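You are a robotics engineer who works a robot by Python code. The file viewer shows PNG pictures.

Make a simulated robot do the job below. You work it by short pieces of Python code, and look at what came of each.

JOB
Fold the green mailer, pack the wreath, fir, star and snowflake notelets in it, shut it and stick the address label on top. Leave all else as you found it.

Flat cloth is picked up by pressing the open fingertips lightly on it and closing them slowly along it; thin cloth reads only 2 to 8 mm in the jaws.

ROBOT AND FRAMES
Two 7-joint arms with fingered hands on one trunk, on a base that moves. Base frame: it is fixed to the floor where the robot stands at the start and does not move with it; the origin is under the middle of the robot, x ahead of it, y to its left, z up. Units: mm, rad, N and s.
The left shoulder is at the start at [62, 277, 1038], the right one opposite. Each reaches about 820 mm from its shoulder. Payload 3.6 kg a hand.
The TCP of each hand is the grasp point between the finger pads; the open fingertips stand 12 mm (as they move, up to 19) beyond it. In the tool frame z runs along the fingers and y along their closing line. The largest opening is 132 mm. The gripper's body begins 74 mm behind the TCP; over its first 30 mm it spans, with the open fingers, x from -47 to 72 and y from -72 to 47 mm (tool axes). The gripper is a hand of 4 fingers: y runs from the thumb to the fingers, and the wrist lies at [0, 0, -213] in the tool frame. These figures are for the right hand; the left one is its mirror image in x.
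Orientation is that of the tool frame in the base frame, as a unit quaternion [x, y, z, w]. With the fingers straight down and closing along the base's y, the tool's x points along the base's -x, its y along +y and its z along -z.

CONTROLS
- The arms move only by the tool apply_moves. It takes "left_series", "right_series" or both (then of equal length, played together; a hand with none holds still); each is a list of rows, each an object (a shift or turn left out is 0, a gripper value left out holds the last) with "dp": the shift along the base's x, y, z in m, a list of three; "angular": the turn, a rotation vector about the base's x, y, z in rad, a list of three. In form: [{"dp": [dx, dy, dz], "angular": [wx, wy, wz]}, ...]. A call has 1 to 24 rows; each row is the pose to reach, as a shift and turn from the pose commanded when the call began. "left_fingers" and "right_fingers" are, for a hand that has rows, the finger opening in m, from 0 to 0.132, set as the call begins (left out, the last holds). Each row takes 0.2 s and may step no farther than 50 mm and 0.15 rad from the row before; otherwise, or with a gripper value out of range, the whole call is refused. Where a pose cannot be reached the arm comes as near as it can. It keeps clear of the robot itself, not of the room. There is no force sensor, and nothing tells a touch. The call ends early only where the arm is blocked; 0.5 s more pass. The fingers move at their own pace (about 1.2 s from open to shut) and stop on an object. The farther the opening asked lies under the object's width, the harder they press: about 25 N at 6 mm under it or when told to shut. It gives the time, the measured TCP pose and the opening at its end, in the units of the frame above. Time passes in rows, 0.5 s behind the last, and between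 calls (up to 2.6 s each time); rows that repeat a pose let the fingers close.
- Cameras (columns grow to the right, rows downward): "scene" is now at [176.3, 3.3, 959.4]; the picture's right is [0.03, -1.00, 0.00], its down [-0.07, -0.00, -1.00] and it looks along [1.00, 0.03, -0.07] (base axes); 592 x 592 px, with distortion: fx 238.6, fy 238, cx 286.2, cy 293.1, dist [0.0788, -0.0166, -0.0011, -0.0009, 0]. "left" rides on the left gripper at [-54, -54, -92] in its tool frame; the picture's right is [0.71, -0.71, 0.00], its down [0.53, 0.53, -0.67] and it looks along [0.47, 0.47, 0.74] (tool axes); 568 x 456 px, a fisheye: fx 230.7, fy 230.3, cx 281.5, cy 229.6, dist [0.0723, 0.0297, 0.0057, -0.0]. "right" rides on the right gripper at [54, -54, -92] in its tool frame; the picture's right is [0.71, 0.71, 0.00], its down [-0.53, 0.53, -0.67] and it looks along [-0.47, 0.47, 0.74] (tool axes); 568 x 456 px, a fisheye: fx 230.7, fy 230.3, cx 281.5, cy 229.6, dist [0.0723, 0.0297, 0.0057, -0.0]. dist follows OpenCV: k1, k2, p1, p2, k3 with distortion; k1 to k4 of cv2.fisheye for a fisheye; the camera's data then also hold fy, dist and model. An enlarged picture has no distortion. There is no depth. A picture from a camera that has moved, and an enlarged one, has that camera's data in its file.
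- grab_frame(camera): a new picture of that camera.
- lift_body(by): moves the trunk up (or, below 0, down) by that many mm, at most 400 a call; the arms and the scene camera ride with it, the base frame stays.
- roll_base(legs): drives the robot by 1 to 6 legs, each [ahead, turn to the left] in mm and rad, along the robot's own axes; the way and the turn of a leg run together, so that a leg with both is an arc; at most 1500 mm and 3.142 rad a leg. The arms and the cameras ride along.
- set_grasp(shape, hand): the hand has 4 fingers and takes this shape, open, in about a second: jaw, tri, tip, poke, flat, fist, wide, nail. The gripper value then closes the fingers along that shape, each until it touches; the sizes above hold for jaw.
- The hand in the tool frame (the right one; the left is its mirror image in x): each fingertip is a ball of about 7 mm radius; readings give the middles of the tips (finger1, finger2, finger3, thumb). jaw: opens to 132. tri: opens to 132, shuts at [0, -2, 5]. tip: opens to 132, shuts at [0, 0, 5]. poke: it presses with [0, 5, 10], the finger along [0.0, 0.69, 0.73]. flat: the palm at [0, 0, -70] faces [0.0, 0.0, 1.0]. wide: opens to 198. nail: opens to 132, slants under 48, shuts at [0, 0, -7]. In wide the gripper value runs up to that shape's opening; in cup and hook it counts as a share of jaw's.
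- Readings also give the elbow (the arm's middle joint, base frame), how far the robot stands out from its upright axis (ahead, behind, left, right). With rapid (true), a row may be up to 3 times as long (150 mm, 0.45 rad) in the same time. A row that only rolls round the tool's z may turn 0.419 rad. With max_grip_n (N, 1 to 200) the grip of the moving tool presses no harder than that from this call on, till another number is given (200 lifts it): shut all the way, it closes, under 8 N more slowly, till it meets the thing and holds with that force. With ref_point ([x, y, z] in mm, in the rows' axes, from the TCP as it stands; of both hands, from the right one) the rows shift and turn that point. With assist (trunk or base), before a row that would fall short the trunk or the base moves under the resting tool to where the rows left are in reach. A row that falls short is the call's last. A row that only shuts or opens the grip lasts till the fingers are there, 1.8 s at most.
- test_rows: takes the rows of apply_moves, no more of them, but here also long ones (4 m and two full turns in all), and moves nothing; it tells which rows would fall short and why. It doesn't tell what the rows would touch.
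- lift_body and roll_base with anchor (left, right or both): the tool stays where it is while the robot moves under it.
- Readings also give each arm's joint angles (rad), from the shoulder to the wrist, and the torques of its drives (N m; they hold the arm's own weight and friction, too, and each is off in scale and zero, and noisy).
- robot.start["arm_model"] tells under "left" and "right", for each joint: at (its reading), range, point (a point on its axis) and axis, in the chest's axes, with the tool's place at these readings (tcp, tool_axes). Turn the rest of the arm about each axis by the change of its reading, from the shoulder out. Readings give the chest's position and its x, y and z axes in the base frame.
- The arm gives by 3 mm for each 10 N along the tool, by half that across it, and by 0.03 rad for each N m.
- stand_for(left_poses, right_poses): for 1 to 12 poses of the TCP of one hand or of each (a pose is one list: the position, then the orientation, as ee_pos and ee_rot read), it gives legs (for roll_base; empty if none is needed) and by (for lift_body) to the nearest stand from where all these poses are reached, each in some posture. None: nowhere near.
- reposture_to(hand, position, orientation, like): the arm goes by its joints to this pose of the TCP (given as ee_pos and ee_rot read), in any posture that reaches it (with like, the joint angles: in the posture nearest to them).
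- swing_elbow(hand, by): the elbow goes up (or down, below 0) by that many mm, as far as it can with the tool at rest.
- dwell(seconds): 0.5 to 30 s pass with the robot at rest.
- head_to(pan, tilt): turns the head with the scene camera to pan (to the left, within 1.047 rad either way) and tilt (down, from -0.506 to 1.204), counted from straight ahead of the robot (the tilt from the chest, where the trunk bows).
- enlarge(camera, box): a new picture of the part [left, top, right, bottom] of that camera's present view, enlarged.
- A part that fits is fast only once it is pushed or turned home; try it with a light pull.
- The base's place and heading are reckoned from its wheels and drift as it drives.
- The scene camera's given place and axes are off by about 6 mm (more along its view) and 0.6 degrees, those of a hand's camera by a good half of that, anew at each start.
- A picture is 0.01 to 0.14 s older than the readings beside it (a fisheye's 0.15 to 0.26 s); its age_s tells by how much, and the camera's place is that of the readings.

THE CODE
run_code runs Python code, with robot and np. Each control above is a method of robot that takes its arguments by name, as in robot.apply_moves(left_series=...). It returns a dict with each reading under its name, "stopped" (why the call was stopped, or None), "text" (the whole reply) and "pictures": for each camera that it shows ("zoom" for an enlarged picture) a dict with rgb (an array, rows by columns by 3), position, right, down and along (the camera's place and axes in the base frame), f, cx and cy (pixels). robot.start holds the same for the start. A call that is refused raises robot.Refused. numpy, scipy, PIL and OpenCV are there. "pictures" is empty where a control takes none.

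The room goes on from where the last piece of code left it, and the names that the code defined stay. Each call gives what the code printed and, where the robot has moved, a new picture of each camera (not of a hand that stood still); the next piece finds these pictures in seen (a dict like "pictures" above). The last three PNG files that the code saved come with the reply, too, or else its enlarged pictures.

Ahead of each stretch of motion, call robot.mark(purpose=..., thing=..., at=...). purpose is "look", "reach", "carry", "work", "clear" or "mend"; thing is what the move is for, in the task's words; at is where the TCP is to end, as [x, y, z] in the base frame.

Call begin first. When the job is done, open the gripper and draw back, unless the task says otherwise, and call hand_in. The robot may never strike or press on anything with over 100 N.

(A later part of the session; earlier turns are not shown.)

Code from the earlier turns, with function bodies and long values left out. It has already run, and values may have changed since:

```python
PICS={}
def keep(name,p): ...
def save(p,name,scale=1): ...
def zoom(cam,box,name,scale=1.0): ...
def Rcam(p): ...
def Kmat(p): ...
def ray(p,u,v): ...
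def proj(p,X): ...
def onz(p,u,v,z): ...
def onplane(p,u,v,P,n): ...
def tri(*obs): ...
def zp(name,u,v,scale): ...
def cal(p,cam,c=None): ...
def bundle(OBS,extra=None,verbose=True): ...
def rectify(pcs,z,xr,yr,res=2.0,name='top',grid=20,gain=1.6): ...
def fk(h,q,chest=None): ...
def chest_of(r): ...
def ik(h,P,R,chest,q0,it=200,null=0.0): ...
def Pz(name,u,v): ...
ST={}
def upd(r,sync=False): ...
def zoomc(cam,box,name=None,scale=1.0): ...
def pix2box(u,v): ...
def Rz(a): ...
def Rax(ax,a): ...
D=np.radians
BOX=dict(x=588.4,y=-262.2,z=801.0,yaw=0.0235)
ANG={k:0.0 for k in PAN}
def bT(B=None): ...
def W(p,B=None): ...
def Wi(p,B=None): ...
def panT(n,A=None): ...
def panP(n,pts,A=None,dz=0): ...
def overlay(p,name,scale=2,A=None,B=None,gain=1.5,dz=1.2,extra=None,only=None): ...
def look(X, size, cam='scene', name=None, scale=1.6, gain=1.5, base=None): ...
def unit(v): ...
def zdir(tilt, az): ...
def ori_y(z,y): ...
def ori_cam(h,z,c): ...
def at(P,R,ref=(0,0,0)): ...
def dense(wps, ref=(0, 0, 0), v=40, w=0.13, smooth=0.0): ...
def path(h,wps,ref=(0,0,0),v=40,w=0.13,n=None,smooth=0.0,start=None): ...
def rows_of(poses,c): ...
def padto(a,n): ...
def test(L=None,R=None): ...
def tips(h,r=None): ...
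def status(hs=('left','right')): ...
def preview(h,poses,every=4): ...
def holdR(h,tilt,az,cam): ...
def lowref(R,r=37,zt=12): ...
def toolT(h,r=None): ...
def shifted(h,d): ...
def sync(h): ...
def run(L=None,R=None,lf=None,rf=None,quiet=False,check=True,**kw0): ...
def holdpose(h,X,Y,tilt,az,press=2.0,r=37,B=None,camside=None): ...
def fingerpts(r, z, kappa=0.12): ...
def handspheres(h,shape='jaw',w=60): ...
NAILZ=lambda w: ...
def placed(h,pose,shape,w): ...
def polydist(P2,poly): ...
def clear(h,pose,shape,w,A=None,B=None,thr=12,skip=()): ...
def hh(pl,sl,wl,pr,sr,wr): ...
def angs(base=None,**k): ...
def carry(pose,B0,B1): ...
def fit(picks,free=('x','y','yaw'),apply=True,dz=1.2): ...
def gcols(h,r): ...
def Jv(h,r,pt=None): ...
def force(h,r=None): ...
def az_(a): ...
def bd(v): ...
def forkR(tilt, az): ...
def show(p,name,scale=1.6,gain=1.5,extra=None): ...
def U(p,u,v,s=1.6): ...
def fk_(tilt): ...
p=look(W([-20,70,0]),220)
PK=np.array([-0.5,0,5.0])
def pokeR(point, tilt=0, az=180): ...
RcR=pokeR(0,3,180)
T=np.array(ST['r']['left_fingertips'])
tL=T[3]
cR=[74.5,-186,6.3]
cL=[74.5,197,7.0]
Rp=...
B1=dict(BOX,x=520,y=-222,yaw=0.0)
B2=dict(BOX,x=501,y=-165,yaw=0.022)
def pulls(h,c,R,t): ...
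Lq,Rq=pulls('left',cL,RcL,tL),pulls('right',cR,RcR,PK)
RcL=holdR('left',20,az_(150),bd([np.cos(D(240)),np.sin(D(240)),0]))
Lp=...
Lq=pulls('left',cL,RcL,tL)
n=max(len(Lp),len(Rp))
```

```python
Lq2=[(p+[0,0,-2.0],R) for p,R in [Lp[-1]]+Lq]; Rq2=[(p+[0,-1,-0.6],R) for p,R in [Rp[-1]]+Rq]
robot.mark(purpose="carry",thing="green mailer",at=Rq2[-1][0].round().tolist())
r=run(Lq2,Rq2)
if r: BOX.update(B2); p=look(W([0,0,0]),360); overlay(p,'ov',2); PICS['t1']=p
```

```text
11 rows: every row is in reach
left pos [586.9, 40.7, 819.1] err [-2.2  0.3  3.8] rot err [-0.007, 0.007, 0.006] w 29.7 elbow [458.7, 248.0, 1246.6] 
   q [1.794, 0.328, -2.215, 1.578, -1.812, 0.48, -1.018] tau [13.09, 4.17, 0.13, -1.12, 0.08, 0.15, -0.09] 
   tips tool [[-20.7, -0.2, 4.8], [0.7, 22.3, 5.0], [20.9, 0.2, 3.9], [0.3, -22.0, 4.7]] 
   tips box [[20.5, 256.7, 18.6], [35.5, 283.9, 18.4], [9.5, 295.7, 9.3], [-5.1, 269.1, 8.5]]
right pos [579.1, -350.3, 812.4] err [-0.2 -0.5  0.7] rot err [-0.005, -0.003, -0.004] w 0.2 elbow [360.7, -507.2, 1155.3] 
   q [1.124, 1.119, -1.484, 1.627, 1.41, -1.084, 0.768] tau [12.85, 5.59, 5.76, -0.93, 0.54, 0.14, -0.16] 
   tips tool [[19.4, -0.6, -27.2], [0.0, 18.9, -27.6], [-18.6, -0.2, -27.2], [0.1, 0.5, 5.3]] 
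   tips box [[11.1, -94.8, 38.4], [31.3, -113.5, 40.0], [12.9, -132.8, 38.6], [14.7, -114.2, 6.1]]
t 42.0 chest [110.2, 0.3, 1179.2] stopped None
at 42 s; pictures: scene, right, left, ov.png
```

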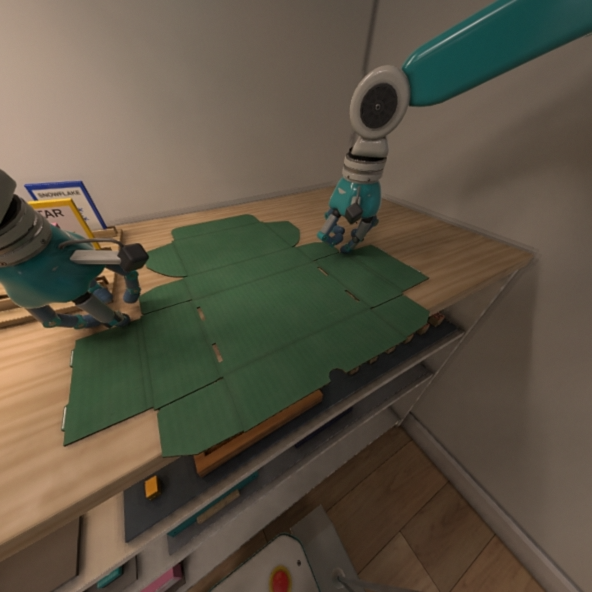

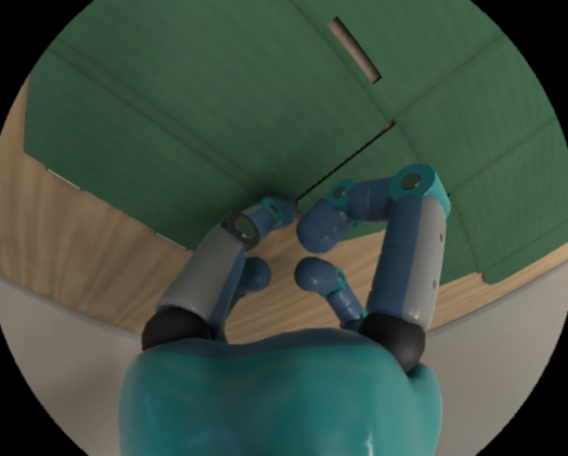

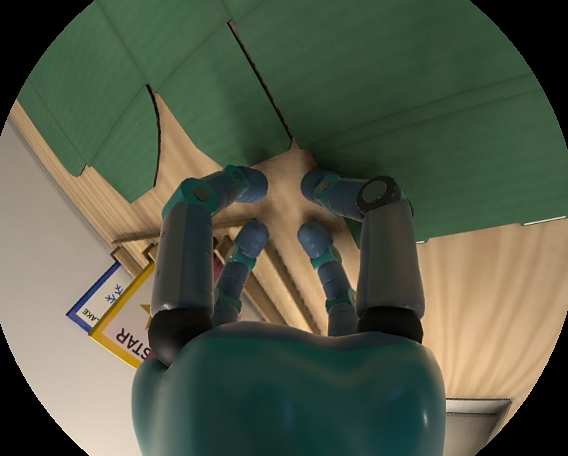

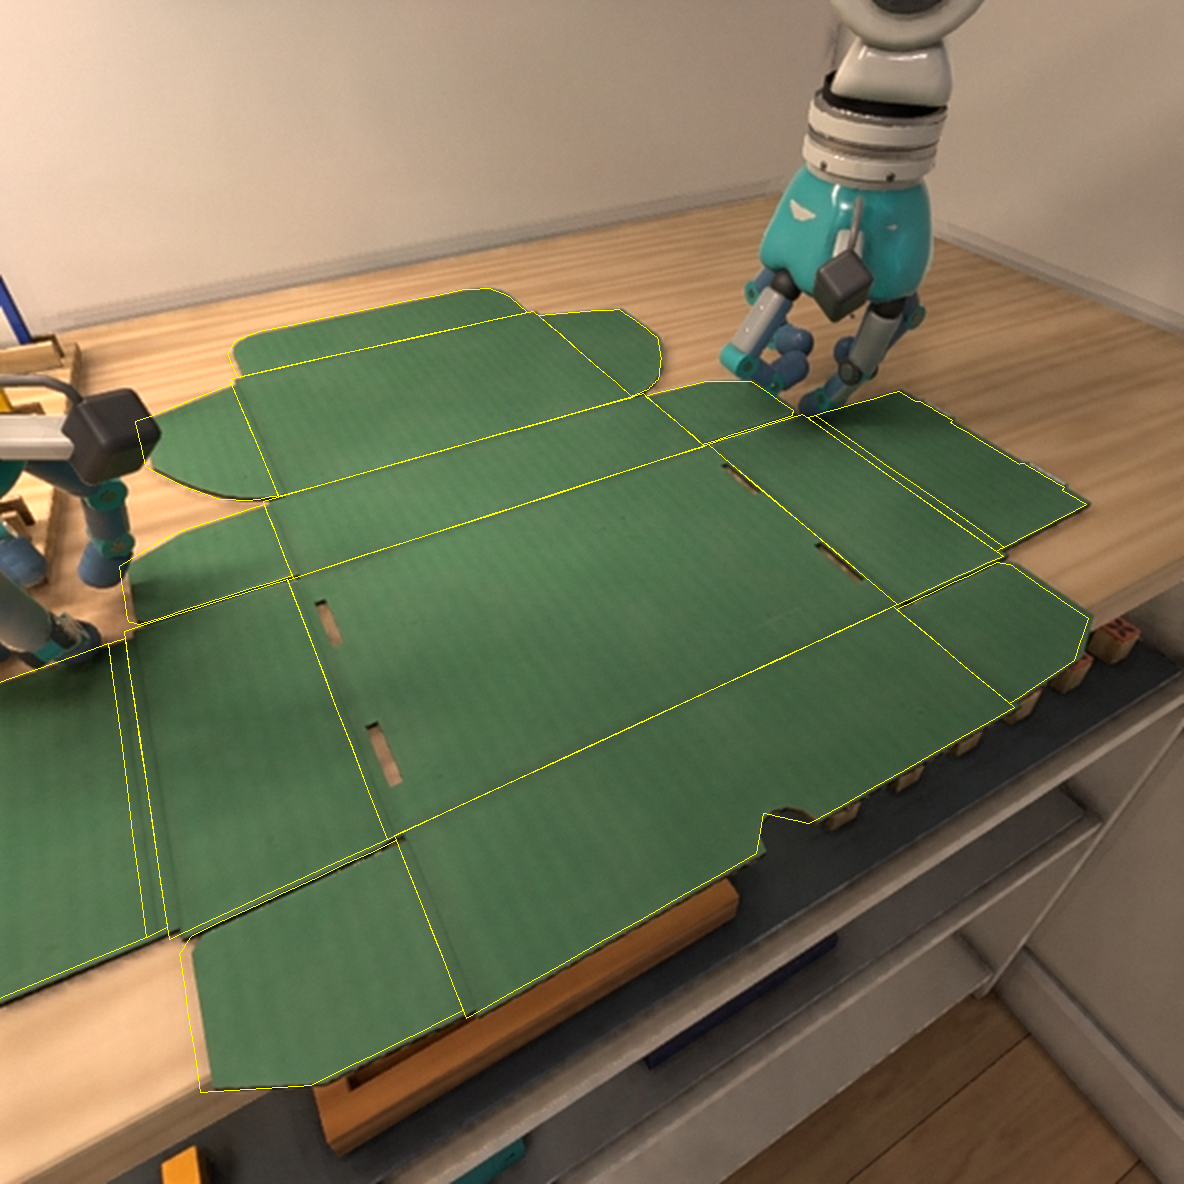

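```python
t1=PICS['t1']
fit([(t1,365,725,2,'base',(-22.2,108.8)),(t1,403,783,2,'base',(-52,104.8)),(t1,722,464,2,'base',(53,-104.8)),(t1,864,577,2,'base',(-52,-108.8)),(t1,314,601,2,'base',(53,108.8)),(t1,1089,504,2,'inR',(-65,-247.7)),(t1,214,1086,2,'efL',(-118.4,177)),(t1,621,309,2,'dR',(249.5,-158)),(t1,1093,618,2,'efR',(-118.4,-177))])
ANG['front']=0
def under(n,xy,off,A):  # ball centre on the outer (under) side of a panel
    return panP(n,[xy],A,-off)[0]
hp=holdpose('left',15,58,45,az_(100),press=4.0,r=22)
Lp=path('left',[shifted('left',[-8,-8,35])+(25,),(hp[0]+[5,10,35],hp[1],40),(hp[0]+[0,0,12],hp[1],20),hp+(6,)],smooth=0.5)
Yf=-65; Rh=pokeR(0,15,200)
Rp=path('right',[at(W([50,-170,50]),pokeR(0,5,200),PK),at(W([-135,Yf-15,45]),Rh,PK),at(W([-155,Yf,15]),Rh,PK)+(25,),at(W([-150,Yf,-13]),Rh,PK)+(15,),at(W([-131,Yf,-14]),Rh,PK)+(12,)],ref=PK,smooth=0.4)
wp=[];chk=[]
for t,rho,off,tl in ((0,58,12,15),(12,56,11,15),(25,53,9.5,15),(40,50,8.5,15),(55,49,8.5,12),(70,49,8.5,10),(85,49,8.5,8),(100,49,8.5,8),(112,49,8.5,8)):
    A=angs(front=t); ps=at(W(under('front',(-72-rho,Yf),off,A)),pokeR(0,tl,200),PK); wp.append(ps+(12,))
    print(t,clear('right',ps,'poke',0,A,thr=8),hh(hp,'jaw',30,ps,'poke',0))
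Rq=path('right',wp,ref=PK,start=Rp[-1]); n=max(len(Lp),len(Rp)); test(padto(Lp,n),padto(Rp,n)+Rq); print([clear('right',x,'poke',0,thr=6) for x in Rp])
```

```text
{'x': 500.6, 'y': -167.8, 'yaw': 0.0251} res mm [0.1 0.9 1.  0.7 0.4 0.8 0.7 0.8 0.7]
0 {'front:f1': 7.3, 'front:f3': 0.5, 'front:th': -1.3, 'efR:f3': 3.1} (115.8, 'cam', 'f1')
12 {'front:f1': 6.9, 'front:f3': 0.2, 'front:th': -0.7, 'efR:f3': 3.3} (110.9, 'cam', 'f1')
25 {'front:f1': 6.1, 'front:f3': -0.6, 'front:th': -0.3, 'efR:f3': 2.9} (105.4, 'cam', 'f1')
40 {'front:f1': 4.0, 'front:f3': -2.7, 'front:th': -0.0, 'efR:f3': 1.7} (100.1, 'cam', 'f1')
55 {'front:f1': 2.5, 'front:f3': -2.4, 'front:th': -0.0, 'efR:f3': 2.5} (94.9, 'cam', 'f1')
70 {'front:f1': 4.0, 'front:f3': 0.6, 'front:th': -0.0, 'efR:f3': 4.9} (87.0, 'f1', 'f1')
85 {'front:f1': 6.9, 'front:f3': 4.5, 'front:th': -0.0} (77.0, 'f1', 'f1')
100 {'front:th': 0.0} (67.9, 'f1', 'f1')
112 {'front:th': 0.0} (60.5, 'f1', 'f1')
22 rows: right hand would fall short: row 7, 8, 9 (row 7: joint 4, 6 at its end (1 is at the shoulder); short by 22.0 mm and 0.017 rad; another posture of the arm reaches the last pose; with assist the robot looks for a place from which the rows are in reach)
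left fingertips at the last pose, as now bent (base frame): [[504.0, -134.0, 828.0], [534.0, -129.0, 829.0], [529.0, -108.0, 807.0], [499.0, -113.0, 807.0]]
right fingertips at the last pose, as now bent (base frame): [[436.0, -217.0, 882.0], [455.0, -235.0, 883.0], [436.0, -255.0, 880.0], [440.0, -234.0, 849.0]]
[{}, {}, {}, {}, {}, {}, {}, {}, {}, {}, {}, {'front:f1': 5.3, 'front:f3': -1.3, 'front:th': 1.0, 'efR:f3': 1.9}]
at 42 s; pictures: scene
```

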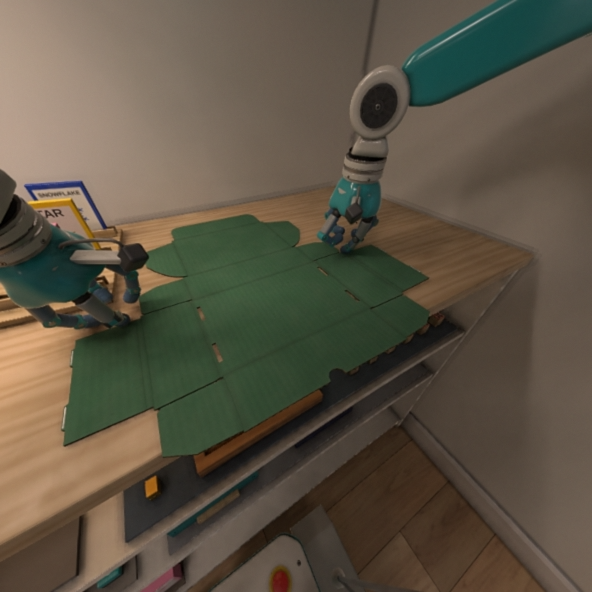

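```python
def frontplan(Yf,t0,azh=180,verbose=False):
    Rh=pokeR(0,t0,azh)
    Rp=path('right',[at(W([40,-160,45]),pokeR(0,3,azh),PK),at(W([-120,Yf-10,30]),pokeR(0,t0/2,azh),PK),at(W([-148,Yf,12]),Rh,PK)+(20,),at(W([-147,Yf,-12]),Rh,PK)+(14,),at(W([-133,Yf,-12]),Rh,PK)+(10,)],ref=PK,smooth=0.3)
    wp=[]
    for t,rho,off,tl in ((0,59,11,t0),(12,57,10,t0),(25,55,9.5,t0),(40,54,8.5,t0),(55,53,8.5,t0),(70,52,8.5,t0),(85,51,8.5,t0),(100,51,8.5,t0),(112,51,8.5,t0)):
        A=angs(front=t); ps=at(W(under('front',(-72-rho,Yf),off,A)),pokeR(0,tl,azh),PK); wp.append(ps+(12,))
        if verbose: print(t,clear('right',ps,'poke',0,A,thr=6),hh(hp,'jaw',30,ps,'poke',0))
    return Rp,path('right',wp,ref=PK,start=Rp[-1])
for Yf,t0 in ((-30,12),(-30,8),(-25,4)):
    Rp,Rq=frontplan(Yf,t0,verbose=(t0==8)); n=max(len(Lp),len(Rp)); print(Yf,t0); test(padto(Lp,n),padto(Rp,n)+Rq)
```

```text
-30 12
23 rows: every row is in reach
0 {'front:f1': 5.5, 'front:f3': 5.5, 'front:th': -2.7} (82.5, 'f1', 'f2')
12 {'front:f1': 5.7, 'front:f3': 5.3, 'front:th': -2.4} (79.0, 'cam', 'f1')
25 {'front:f1': 4.6, 'front:f3': 4.2, 'front:th': -1.1} (72.1, 'cam', 'f1')
40 {'front:f1': 4.3, 'front:f3': 3.8, 'front:th': -0.0} (64.9, 'cam', 'f1')
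55 {'front:f1': 4.1, 'front:f3': 3.6, 'front:th': 0.0} (59.1, 'cam', 'f1')
70 {'front:f1': 5.3, 'front:f3': 4.8, 'front:th': -0.0} (54.6, 'cam', 'f1')
85 {'front:th': -0.0} (52.0, 'cam', 'f1')
100 {'front:th': 0.0} (51.2, 'f1', 'f1')
112 {'front:th': -0.0} (41.4, 'f1', 'f1')
-30 8
23 rows: every row is in reach
-25 4
23 rows: every row is in reach
at 42 s; pictures: scene
```

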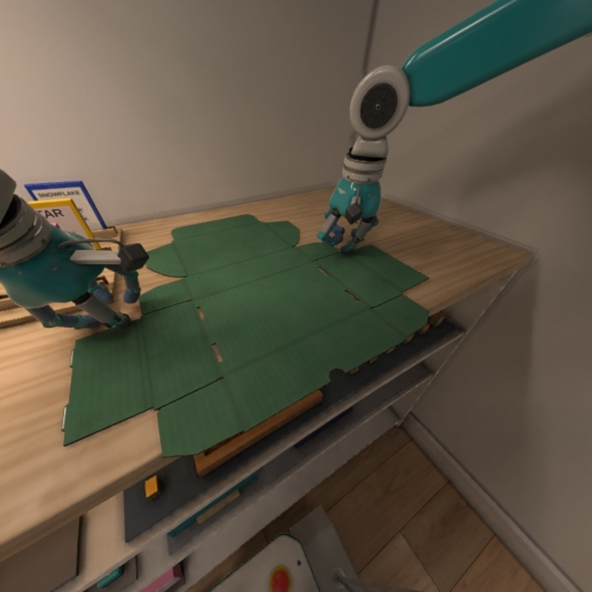

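```python
Rp,Rq=frontplan(-30,12)
robot.mark(purpose="reach",thing="front wall of the green mailer",at=Rp[-1][0].round().tolist())
r=run(Lp,Rp)
p=look(tips('right')[3],200); show(p,'a',gain=1.6,extra=tips('right'))
```

```text
13 rows: every row is in reach
left pos [513.8, -118.0, 823.4] err [-1.8 -1.2  3.6] rot err [0.0, 0.001, -0.0] w 29.2 elbow [459.0, 259.9, 1154.8] 
   q [1.501, 0.286, -1.929, 1.532, -2.478, 0.202, -1.391] tau [12.32, 2.99, 0.39, -0.73, 0.07, 0.43, 0.02] 
   tips tool [[-20.7, -0.2, 4.8], [0.7, 22.3, 5.0], [20.0, 0.3, 4.7], [0.0, -20.4, 5.1]] 
   tips box [[2.3, 33.5, 29.3], [33.0, 38.2, 29.6], [27.4, 58.4, 9.2], [-0.9, 53.5, 8.6]]
right pos [366.9, -201.1, 793.6] err [-0.4 -0.4 -0.3] rot err [0.004, -0.0, -0.008] w 0.2 elbow [360.8, -474.5, 1080.2] 
   q [0.944, 0.922, -1.642, 2.417, 0.614, -1.417, 1.81] tau [10.16, 5.38, 4.91, 1.16, -0.3, 0.11, -0.07] 
   tips tool [[19.4, -0.6, -27.2], [0.0, 18.9, -27.6], [-18.6, -0.2, -27.2], [0.2, -0.3, 6.2]] 
   tips box [[-140.6, -10.6, 19.2], [-121.7, -30.1, 23.5], [-140.5, -48.6, 19.1], [-133.5, -29.7, -13.5]]
t 45.1 chest [109.9, -0.1, 1181.5] stopped None
at 45 s; pictures: scene, right, left, a.png
```

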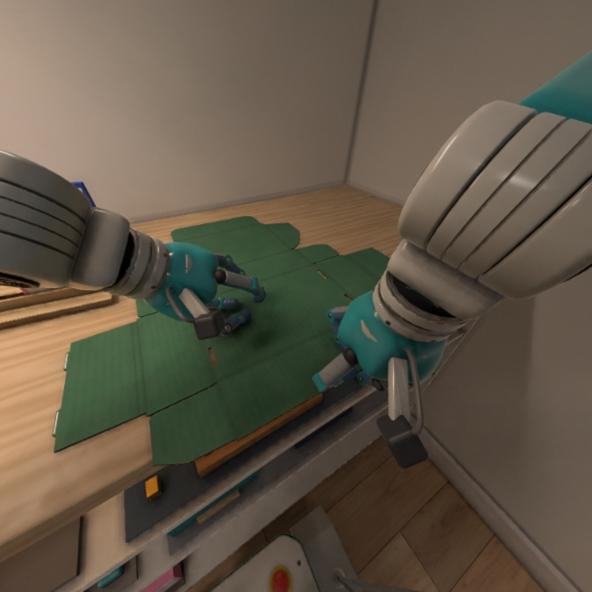

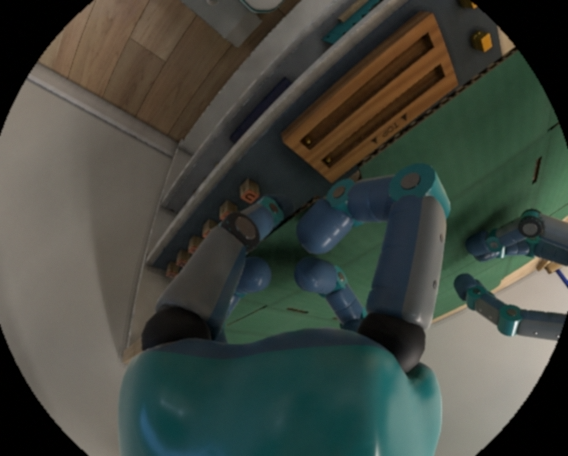

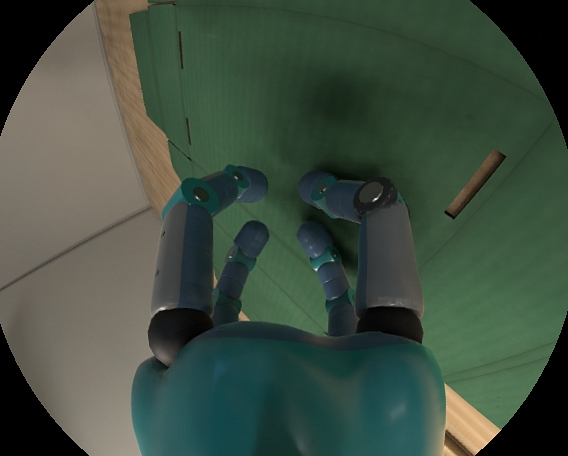

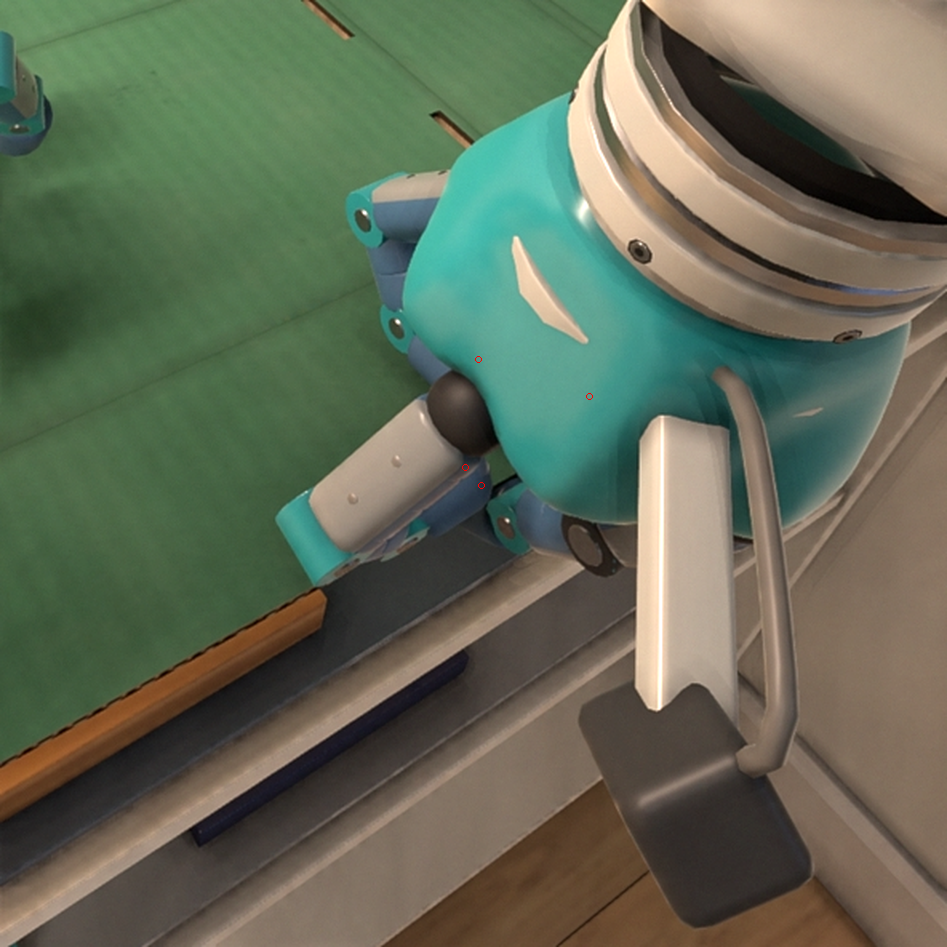

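```python
S=cal(seen['scene'],'scene')
fit([(S,55,449.5,1,'inL',(-65,247.7)),(S,153.5,464,1,'efL',(-118.4,177)),(S,70.5,342,1,'inL',(65,247.7)),(S,289,222,1,'dR',(249.5,-158)),(p,302,1,1.6,'base',(53,-104.8)),(p,355,36,1.6,'base',(23.4,-108.8)),(p,429,113,1.6,'base',(-22.2,-104.8))])
_,Rq=frontplan(-30,12)
wp=[at(W(under('front',(-72-rho,-30),off,angs(front=t))),pokeR(0,12),PK)+(11,) for t,rho,off in ((0,59,11),(12,57,10),(25,55,9.5),(40,54,8.5),(55,53,8.5),(70,52,8.5),(85,51,8.5),(100,51,8.5),(112,51,8.5))]
Rq=path('right',wp,ref=PK)
robot.mark(purpose="work",thing="front wall of the green mailer",at=Rq[-1][0].round().tolist())
r=run([shifted('left',[0,0,-1.5])],Rq)
ANG['front']=112; p=look(W([-30,0,20]),300); overlay(p,'ov',2); PICS['t1']=p
```

```text
{'x': 496.1, 'y': -162.3, 'yaw': 0.0062} res mm [0.9 0.3 0.7 0.8 2.1 0.6 0.5]
11 rows: every row is in reach
left pos [518.6, -119.5, 824.6] err [ 3.  -2.7  6.3] rot err [-0.003, -0.005, 0.005] w 29.2 elbow [458.8, 253.1, 1155.2] 
   q [1.499, 0.281, -1.927, 1.52, -2.48, 0.201, -1.393] tau [9.34, 1.2, -1.61, 1.36, 0.32, 0.1, 0.06] 
   tips tool [[-20.7, -0.2, 4.8], [0.7, 22.3, 5.0], [22.2, -0.2, 5.5], [-0.4, -21.3, 5.5]] 
   tips box [[10.9, 26.3, 30.4], [41.5, 31.8, 31.0], [36.6, 52.8, 8.6], [6.5, 46.0, 9.2]]
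right pos [432.0, -193.0, 856.5] err [-2.5 -0.9  0.1] rot err [0.004, 0.004, -0.002] w 0.2 elbow [385.2, -473.5, 1132.1] 
   q [1.117, 0.969, -1.478, 2.354, 0.932, -1.398, 1.686] tau [13.53, 5.16, 7.29, -1.02, -1.43, 0.15, -0.1] 
   tips tool [[19.4, -0.6, -27.2], [0.0, 18.9, -27.6], [-18.6, -0.2, -27.2], [0.0, 2.9, 4.4]] 
   tips box [[-70.4, -11.0, 82.1], [-51.4, -30.5, 86.4], [-70.1, -49.0, 82.0], [-60.6, -30.3, 51.8]]
t 47.8 chest [109.6, 0.2, 1183.1] stopped None
at 48 s; pictures: scene, right, left, ov.png
```

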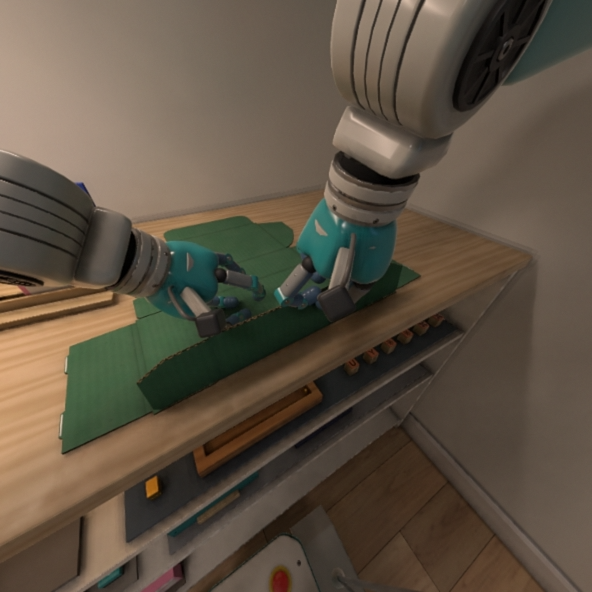

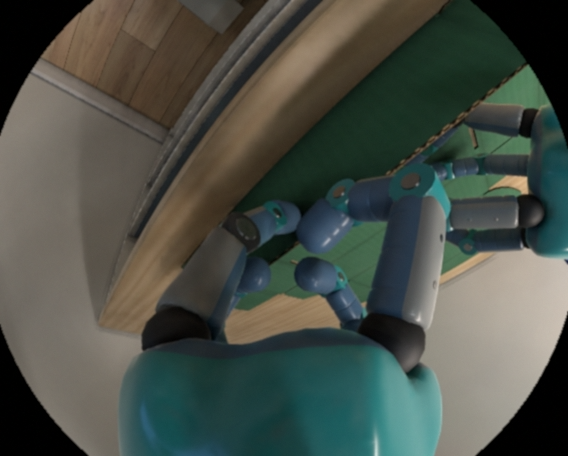

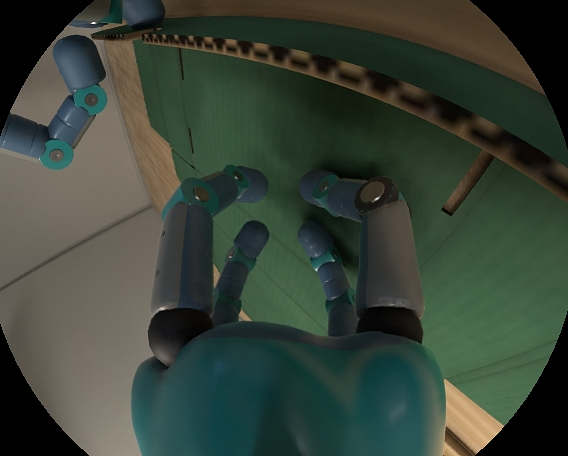

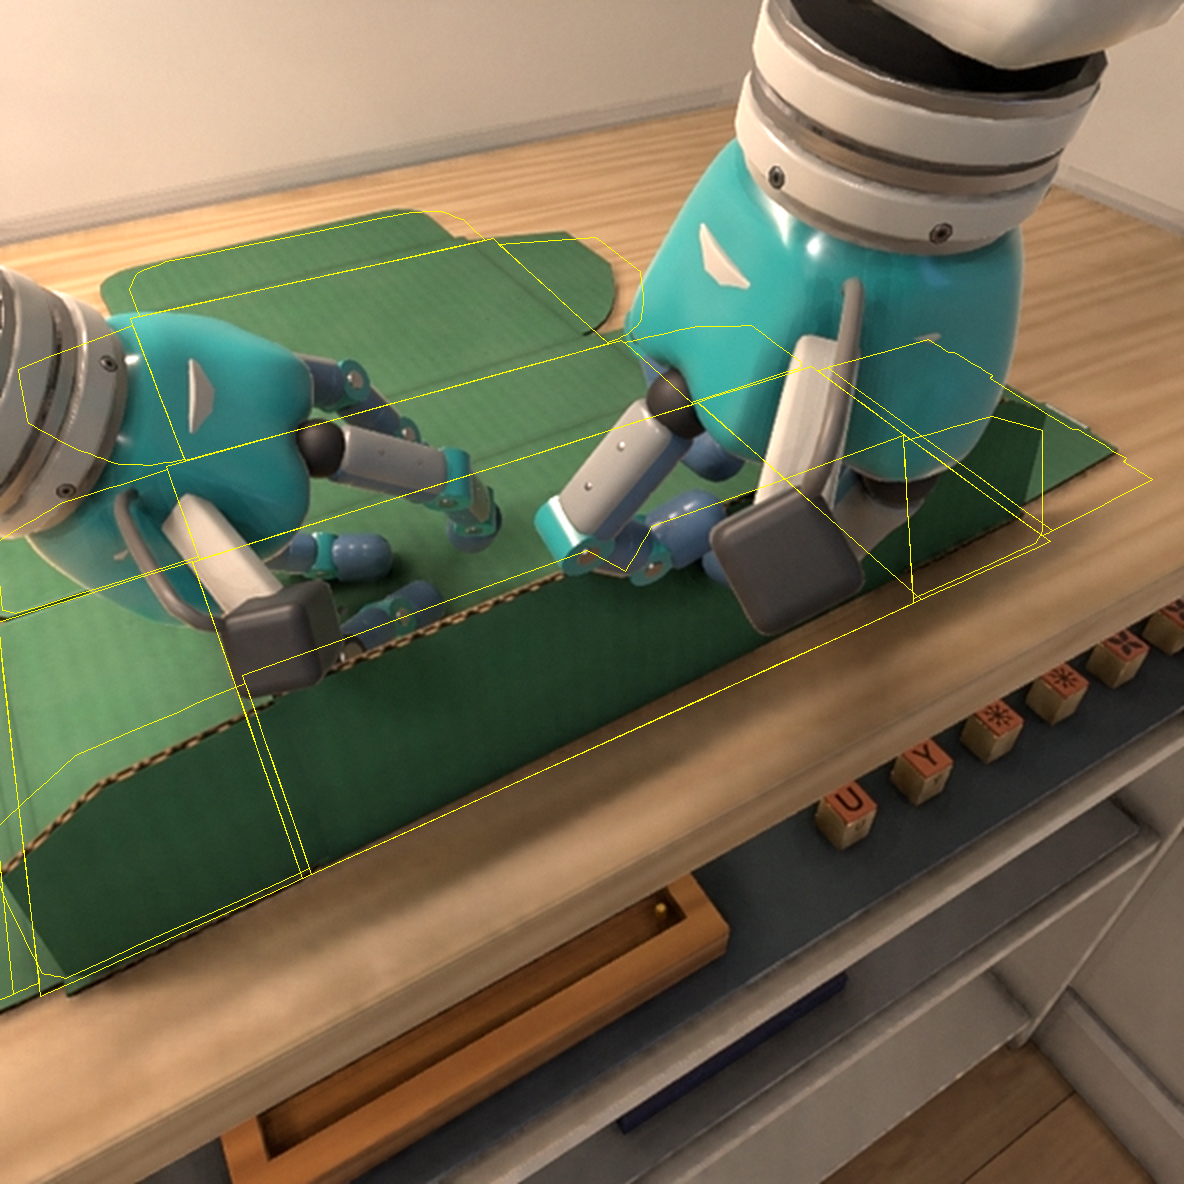

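```python
p=look(W([-40,150,10]),200); show(p,'a',2,1.7); PICS['t2']=p
p=look(W([-60,-170,10]),120); show(p,'b',2,1.9); PICS['t3']=p
p=zoomc('left',[100,0,568,240]); show(p,'c',2,1.7); PICS['t4']=p
```

```text
at 48 s; pictures: a.png, b.png, c.png
```

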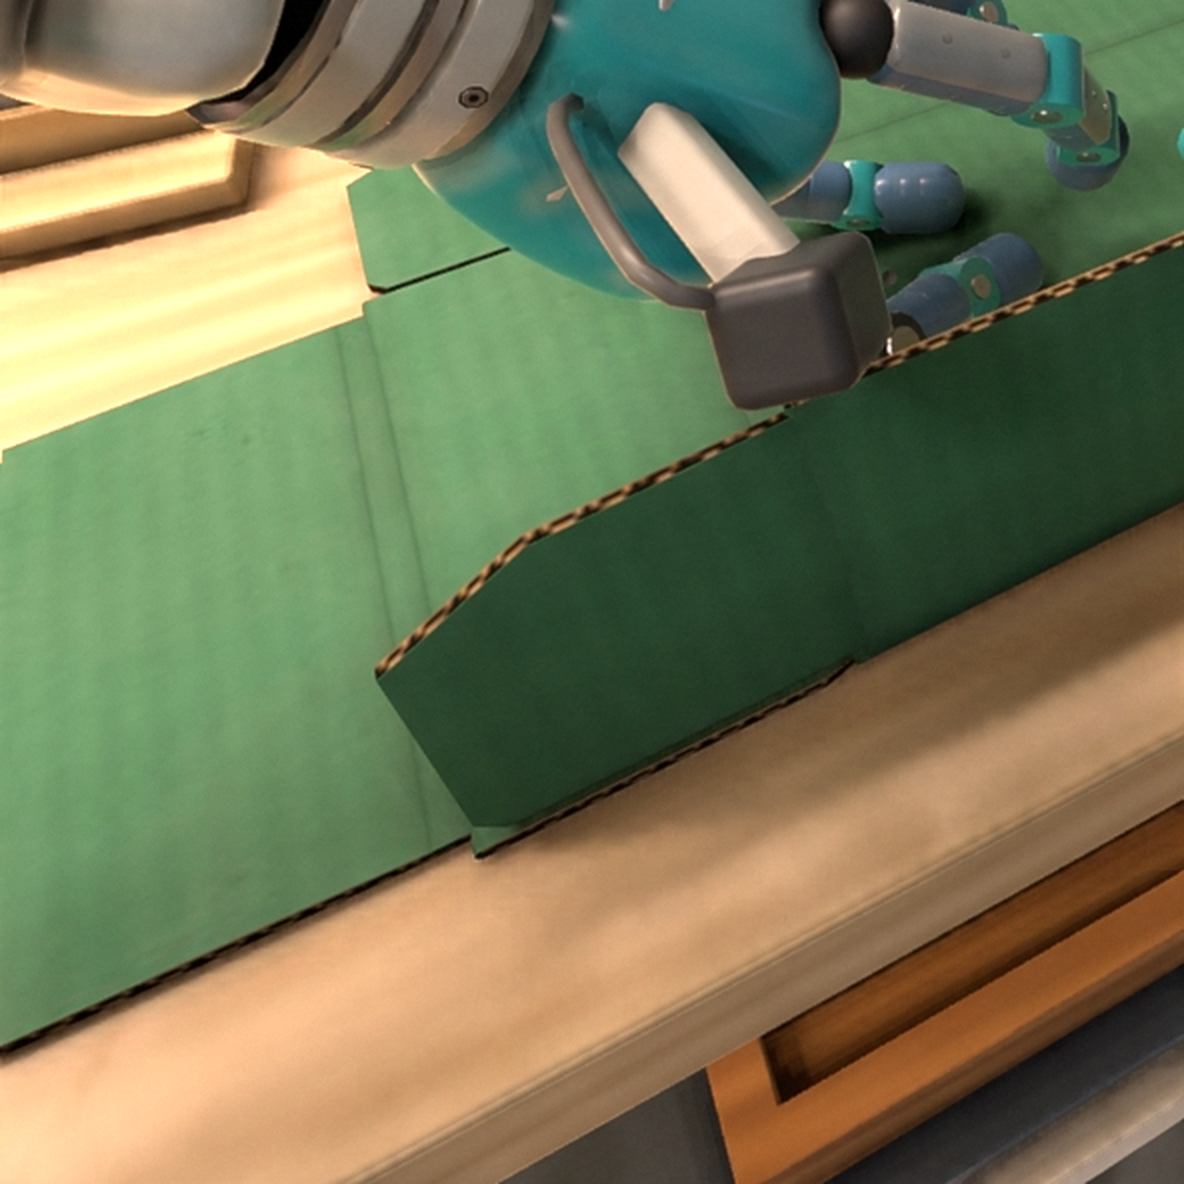

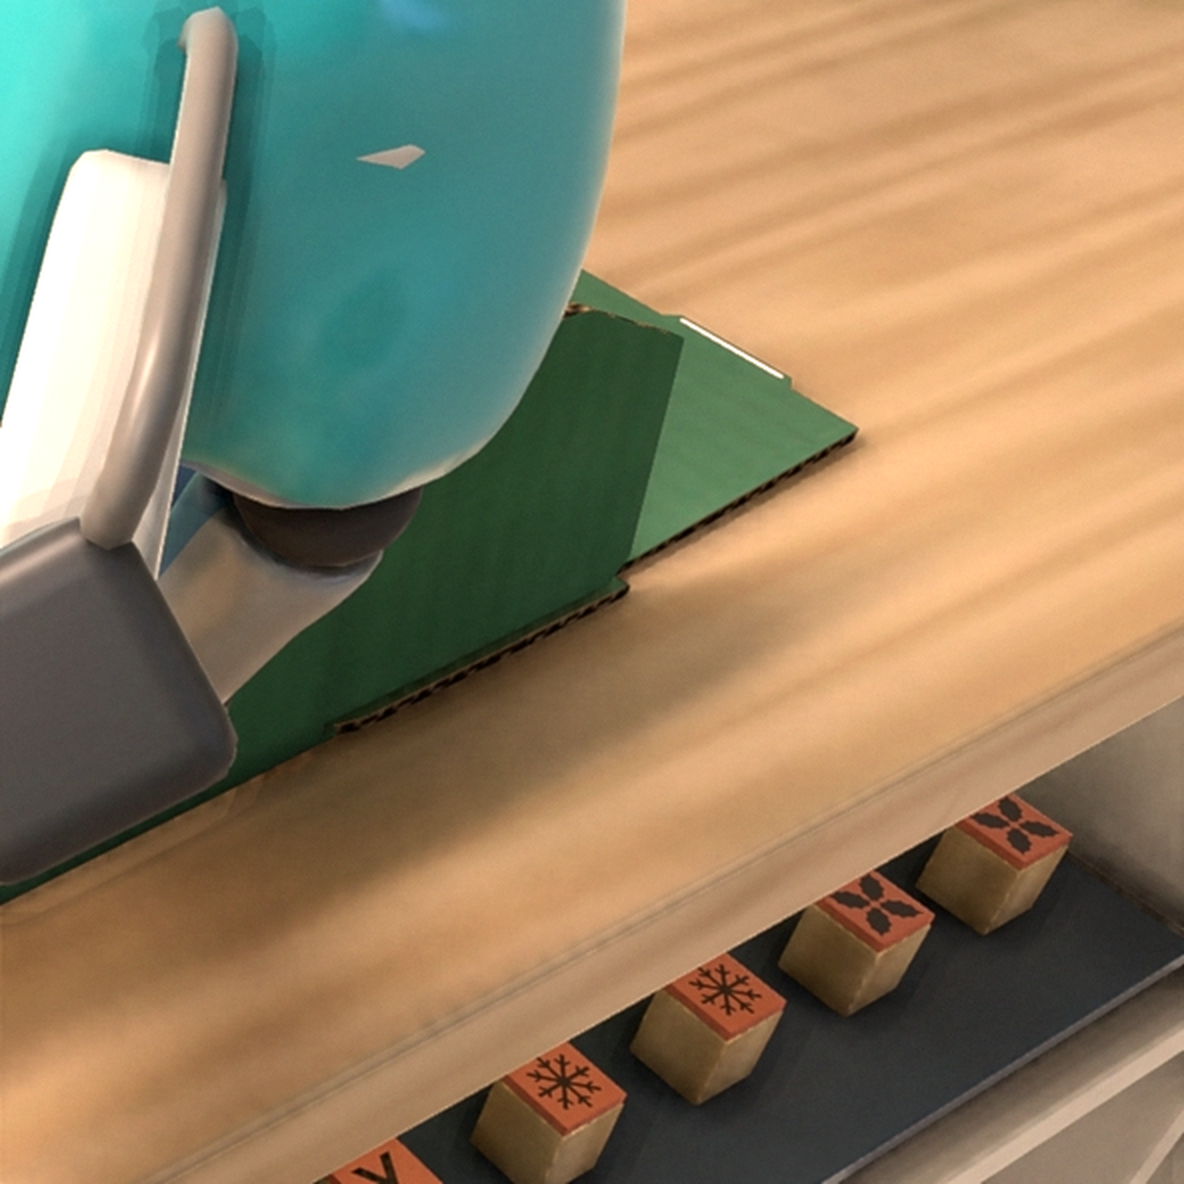

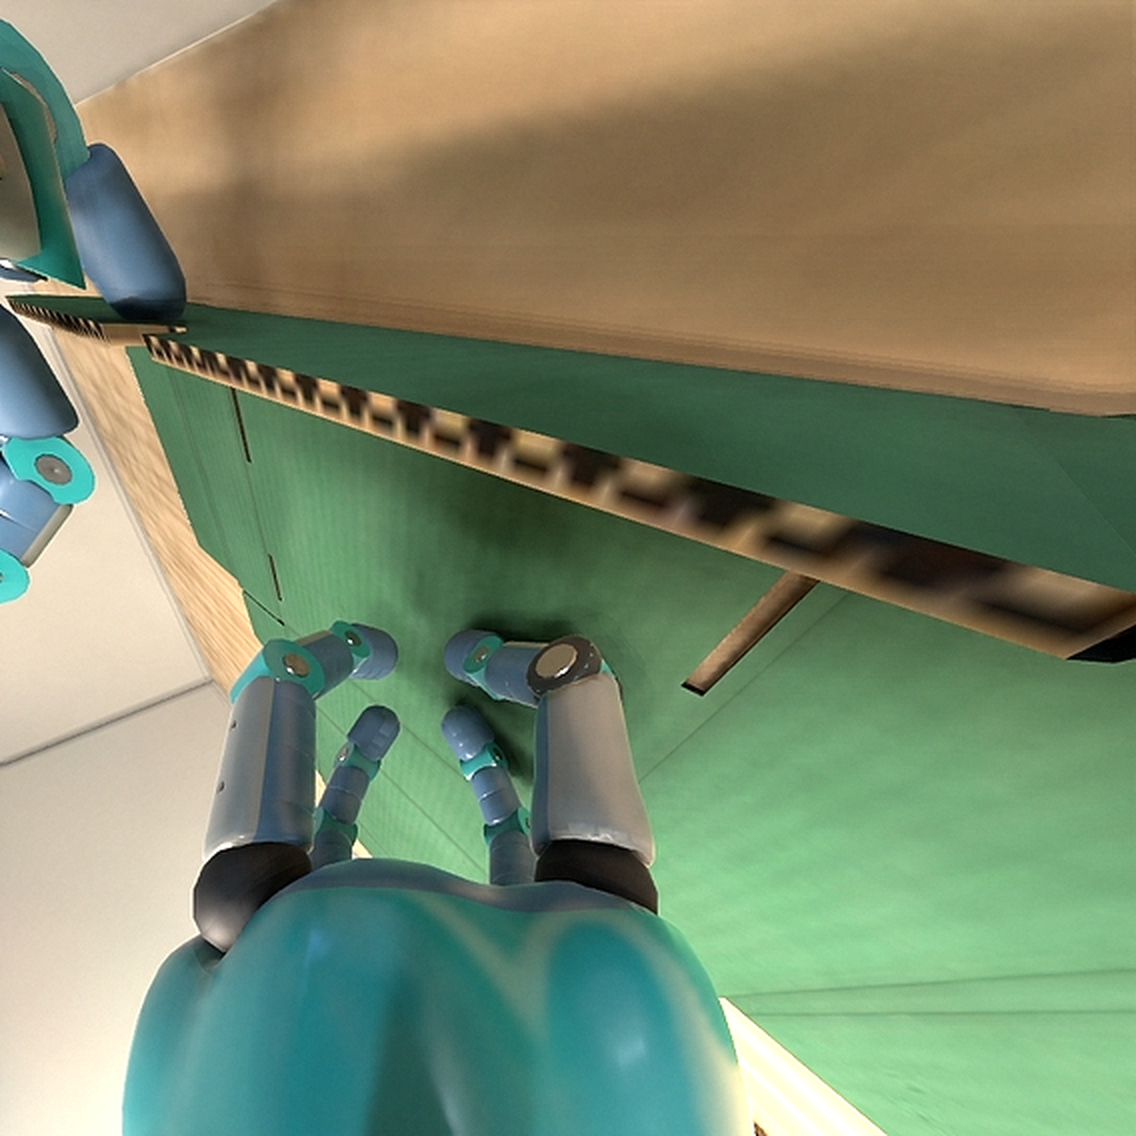

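```python
t1,t2,t3=PICS['t1'],PICS['t2'],PICS['t3']
fit([(t2,474,850,2,'outL',(-72,179)),(t2,362,303,2,'outL',(72.5,179)),(t2,2,451,2,'inL',(65,247.7)),(t2,347,187,2,'ebL',(118.4,177)),(t3,857,428,2,'inR',(-65,-247.7)),(t3,629,583,2,'outR',(-72,-179)),(t1,566,232,2,'dR',(249.5,-158)),
 (t2,378,673,2,'efL',(-118.4,177),0),(t2,526,541,2,'efL',(-131,151.5),0),(t2,789,406,2,'front',(-135.7,110.5),0),(t3,682,336,2,'efR',(-118.4,-177),0)],free=('x','y','yaw','front'))
status()
```

```text
{'x': 504.0, 'y': -163.9, 'yaw': 0.0592, 'front': 97.4} res mm [0.1 0.  0.3 0.4 0.5 0.  0.4 0.2 0.5 0.2 0.8]
left pos [518.6, -119.5, 824.6] err [ 3.  -2.7  6.3] rot err [-0.003, -0.005, 0.005] w 29.2 elbow [458.8, 253.1, 1155.2] 
   q [1.499, 0.281, -1.927, 1.52, -2.48, 0.201, -1.393] tau [9.34, 1.2, -1.61, 1.36, 0.32, 0.1, 0.06] 
   tips tool [[-20.7, -0.2, 4.8], [0.7, 22.3, 5.0], [22.2, -0.2, 5.5], [-0.4, -21.3, 5.5]] 
   tips box [[4.5, 27.8, 30.4], [35.3, 31.6, 31.0], [31.6, 52.9, 8.6], [1.1, 47.6, 9.2]]
right pos [432.0, -193.0, 856.5] err [-2.5 -0.9  0.1] rot err [0.004, 0.004, -0.002] w 0.2 elbow [385.2, -473.5, 1132.1] 
   q [1.117, 0.969, -1.478, 2.354, 0.932, -1.398, 1.686] tau [13.53, 5.16, 7.29, -1.02, -1.43, 0.15, -0.1] 
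   tips tool [[19.4, -0.6, -27.2], [0.0, 18.9, -27.6], [-18.6, -0.2, -27.2], [0.0, 2.9, 4.4]] 
   tips box [[-78.7, -5.2, 82.1], [-60.7, -25.6, 86.4], [-80.3, -43.2, 82.0], [-69.9, -25.0, 51.8]]
t 47.8 chest [109.6, 0.2, 1183.1] stopped None
at 48 s; pictures: none, as the robot has not moved
```

```python
print(clear('left',toolT('left'),'jaw',30,angs(front=120),skip=['base']))
wp=[at(W(under('front',(-72-rho,-22),off,angs(front=t))),pokeR(0,12),PK)+(6,) for t,rho,off in ((103,52,7),(112,52,7),(120,52,7))]
Rq=path('right',wp,ref=PK); print(hh(toolT('left'),'jaw',30,Rq[-1],'poke',0))
robot.mark(purpose="work",thing="front wall of the green mailer",at=Rq[-1][0].round().tolist())
r=run([shifted('left',[1,-1,-4])],Rq)
p=look(W([-40,150,10]),200); show(p,'a',2,1.7); PICS['t2']=p
```

```text
{'front:th': 11.2, 'front:body': 11.0}
(29.3, 'f1', 'f1')
4 rows: every row is in reach
left pos [518.8, -119.7, 824.4] err [ 2.2 -1.9 10.1] rot err [-0.003, -0.001, 0.004] w 30.2 elbow [457.6, 254.9, 1153.9] 
   q [1.503, 0.278, -1.934, 1.511, -2.473, 0.192, -1.393] tau [7.73, 0.29, -3.21, -0.32, 0.22, 0.85, -0.03] 
   tips tool [[-20.7, -0.2, 4.8], [0.7, 22.3, 5.0], [22.2, -0.2, 5.5], [-0.4, -21.3, 5.5]] 
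   tips box [[4.7, 27.6, 30.3], [35.5, 31.4, 30.7], [31.8, 52.6, 8.3], [1.3, 47.5, 9.0]]
right pos [448.6, -188.6, 855.5] err [-3.7 -0.1  1.1] rot err [-0.003, -0.0, -0.003] w 0.2 elbow [389.2, -472.7, 1137.8] 
   q [1.134, 0.956, -1.475, 2.293, 0.955, -1.367, 1.595] tau [13.5, 5.21, 7.08, -1.03, -1.09, 0.31, -0.1] 
   tips tool [[19.4, -0.6, -27.2], [0.0, 18.9, -27.6], [-18.6, -0.2, -27.2], [-0.1, 0.6, 5.3]] 
   tips box [[-63.0, -1.9, 80.9], [-44.0, -21.3, 85.4], [-62.7, -39.9, 81.1], [-55.1, -21.5, 49.4]]
t 49.0 chest [109.4, -0.5, 1181.9] stopped None
at 49 s; pictures: scene, right, a.png
```

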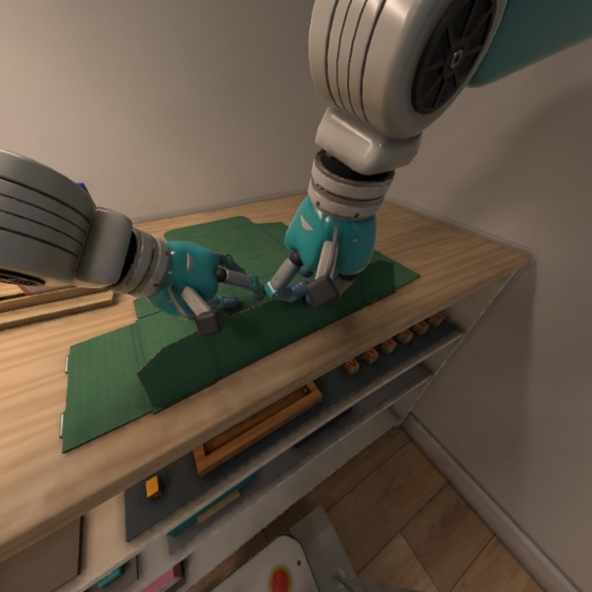

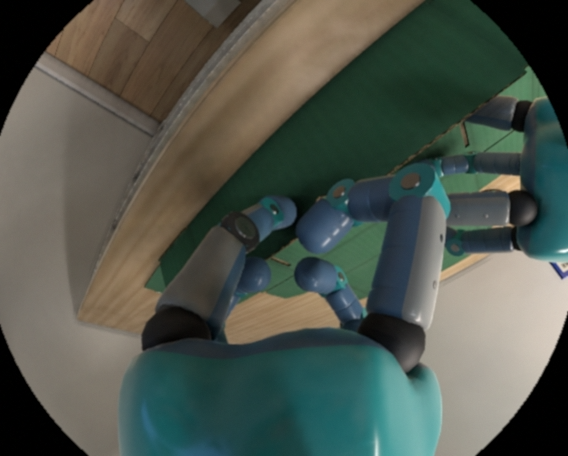

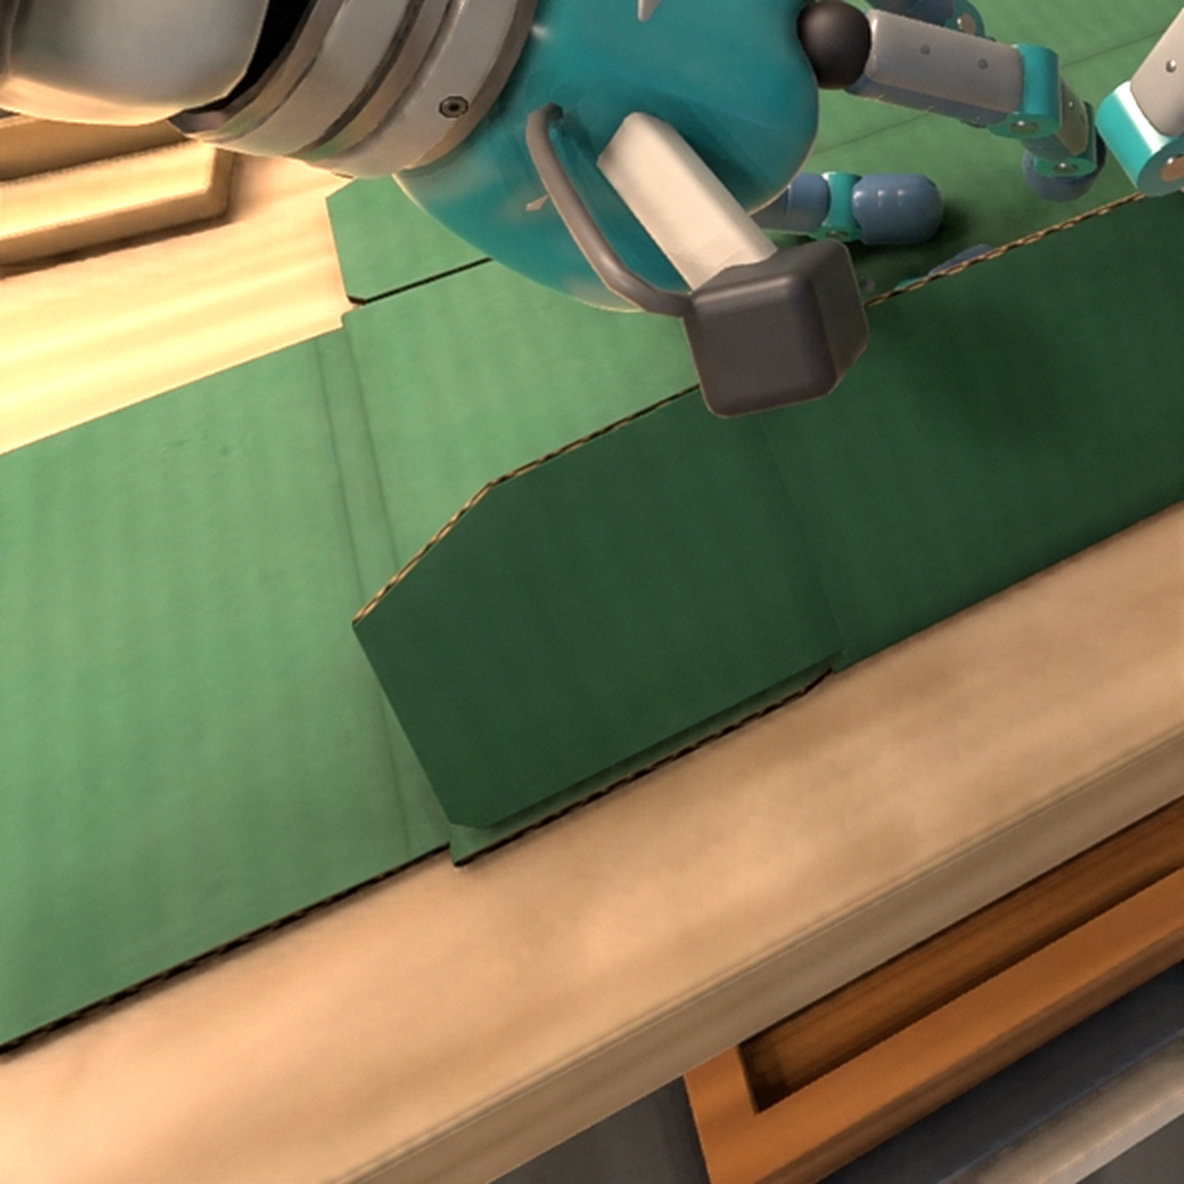

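```python
t2=PICS['t2']
fit([(t2,453,858,2,'outL',(-72,179)),(t2,342,314,2,'outL',(72.5,179)),(t2,326,198,2,'ebL',(118.4,177)),(t2,355,622,2,'efL',(-118.4,177),0),(t2,488,487,2,'efL',(-131,151.5),0)],free=('x','y','front'))
wp=[at(W(under('front',(-72-rho,-22),off,angs(front=t))),pokeR(0,10),PK)+(14,) for t,rho,off in ((95,53,8),(68,54,8.5))]
Rq=path('right',wp,ref=PK)
robot.mark(purpose="clear",thing="front wall of the green mailer",at=Rq[-1][0].round().tolist())
r=run(R=Rq)
p=look(W([-40,150,10]),200); show(p,'a',2,1.7); PICS['t2']=p
```

```text
{'x': 503.9, 'y': -163.6, 'front': 117.2} res mm [0.2 0.5 0.3 0.2 0.9]
4 rows: every row is in reach
right pos [402.7, -190.3, 853.1] err [-1.6  0.7  0.3] rot err [0.003, -0.001, -0.001] w 0.2 elbow [384.8, -476.0, 1124.8] 
   q [1.108, 0.967, -1.51, 2.421, 0.918, -1.412, 1.698] tau [11.93, 5.1, 5.76, 0.11, -0.32, 0.04, -0.09] 
   tips tool [[19.4, -0.6, -27.2], [0.0, 18.9, -27.6], [-18.6, -0.2, -27.2], [0.2, 0.5, 5.0]] 
   tips box [[-107.9, -1.4, 78.8], [-88.8, -20.8, 82.6], [-107.5, -39.4, 78.8], [-101.2, -20.5, 47.3]]
t 51.0 chest [108.8, 0.1, 1181.2] stopped None
at 51 s; pictures: scene, right, a.png
```

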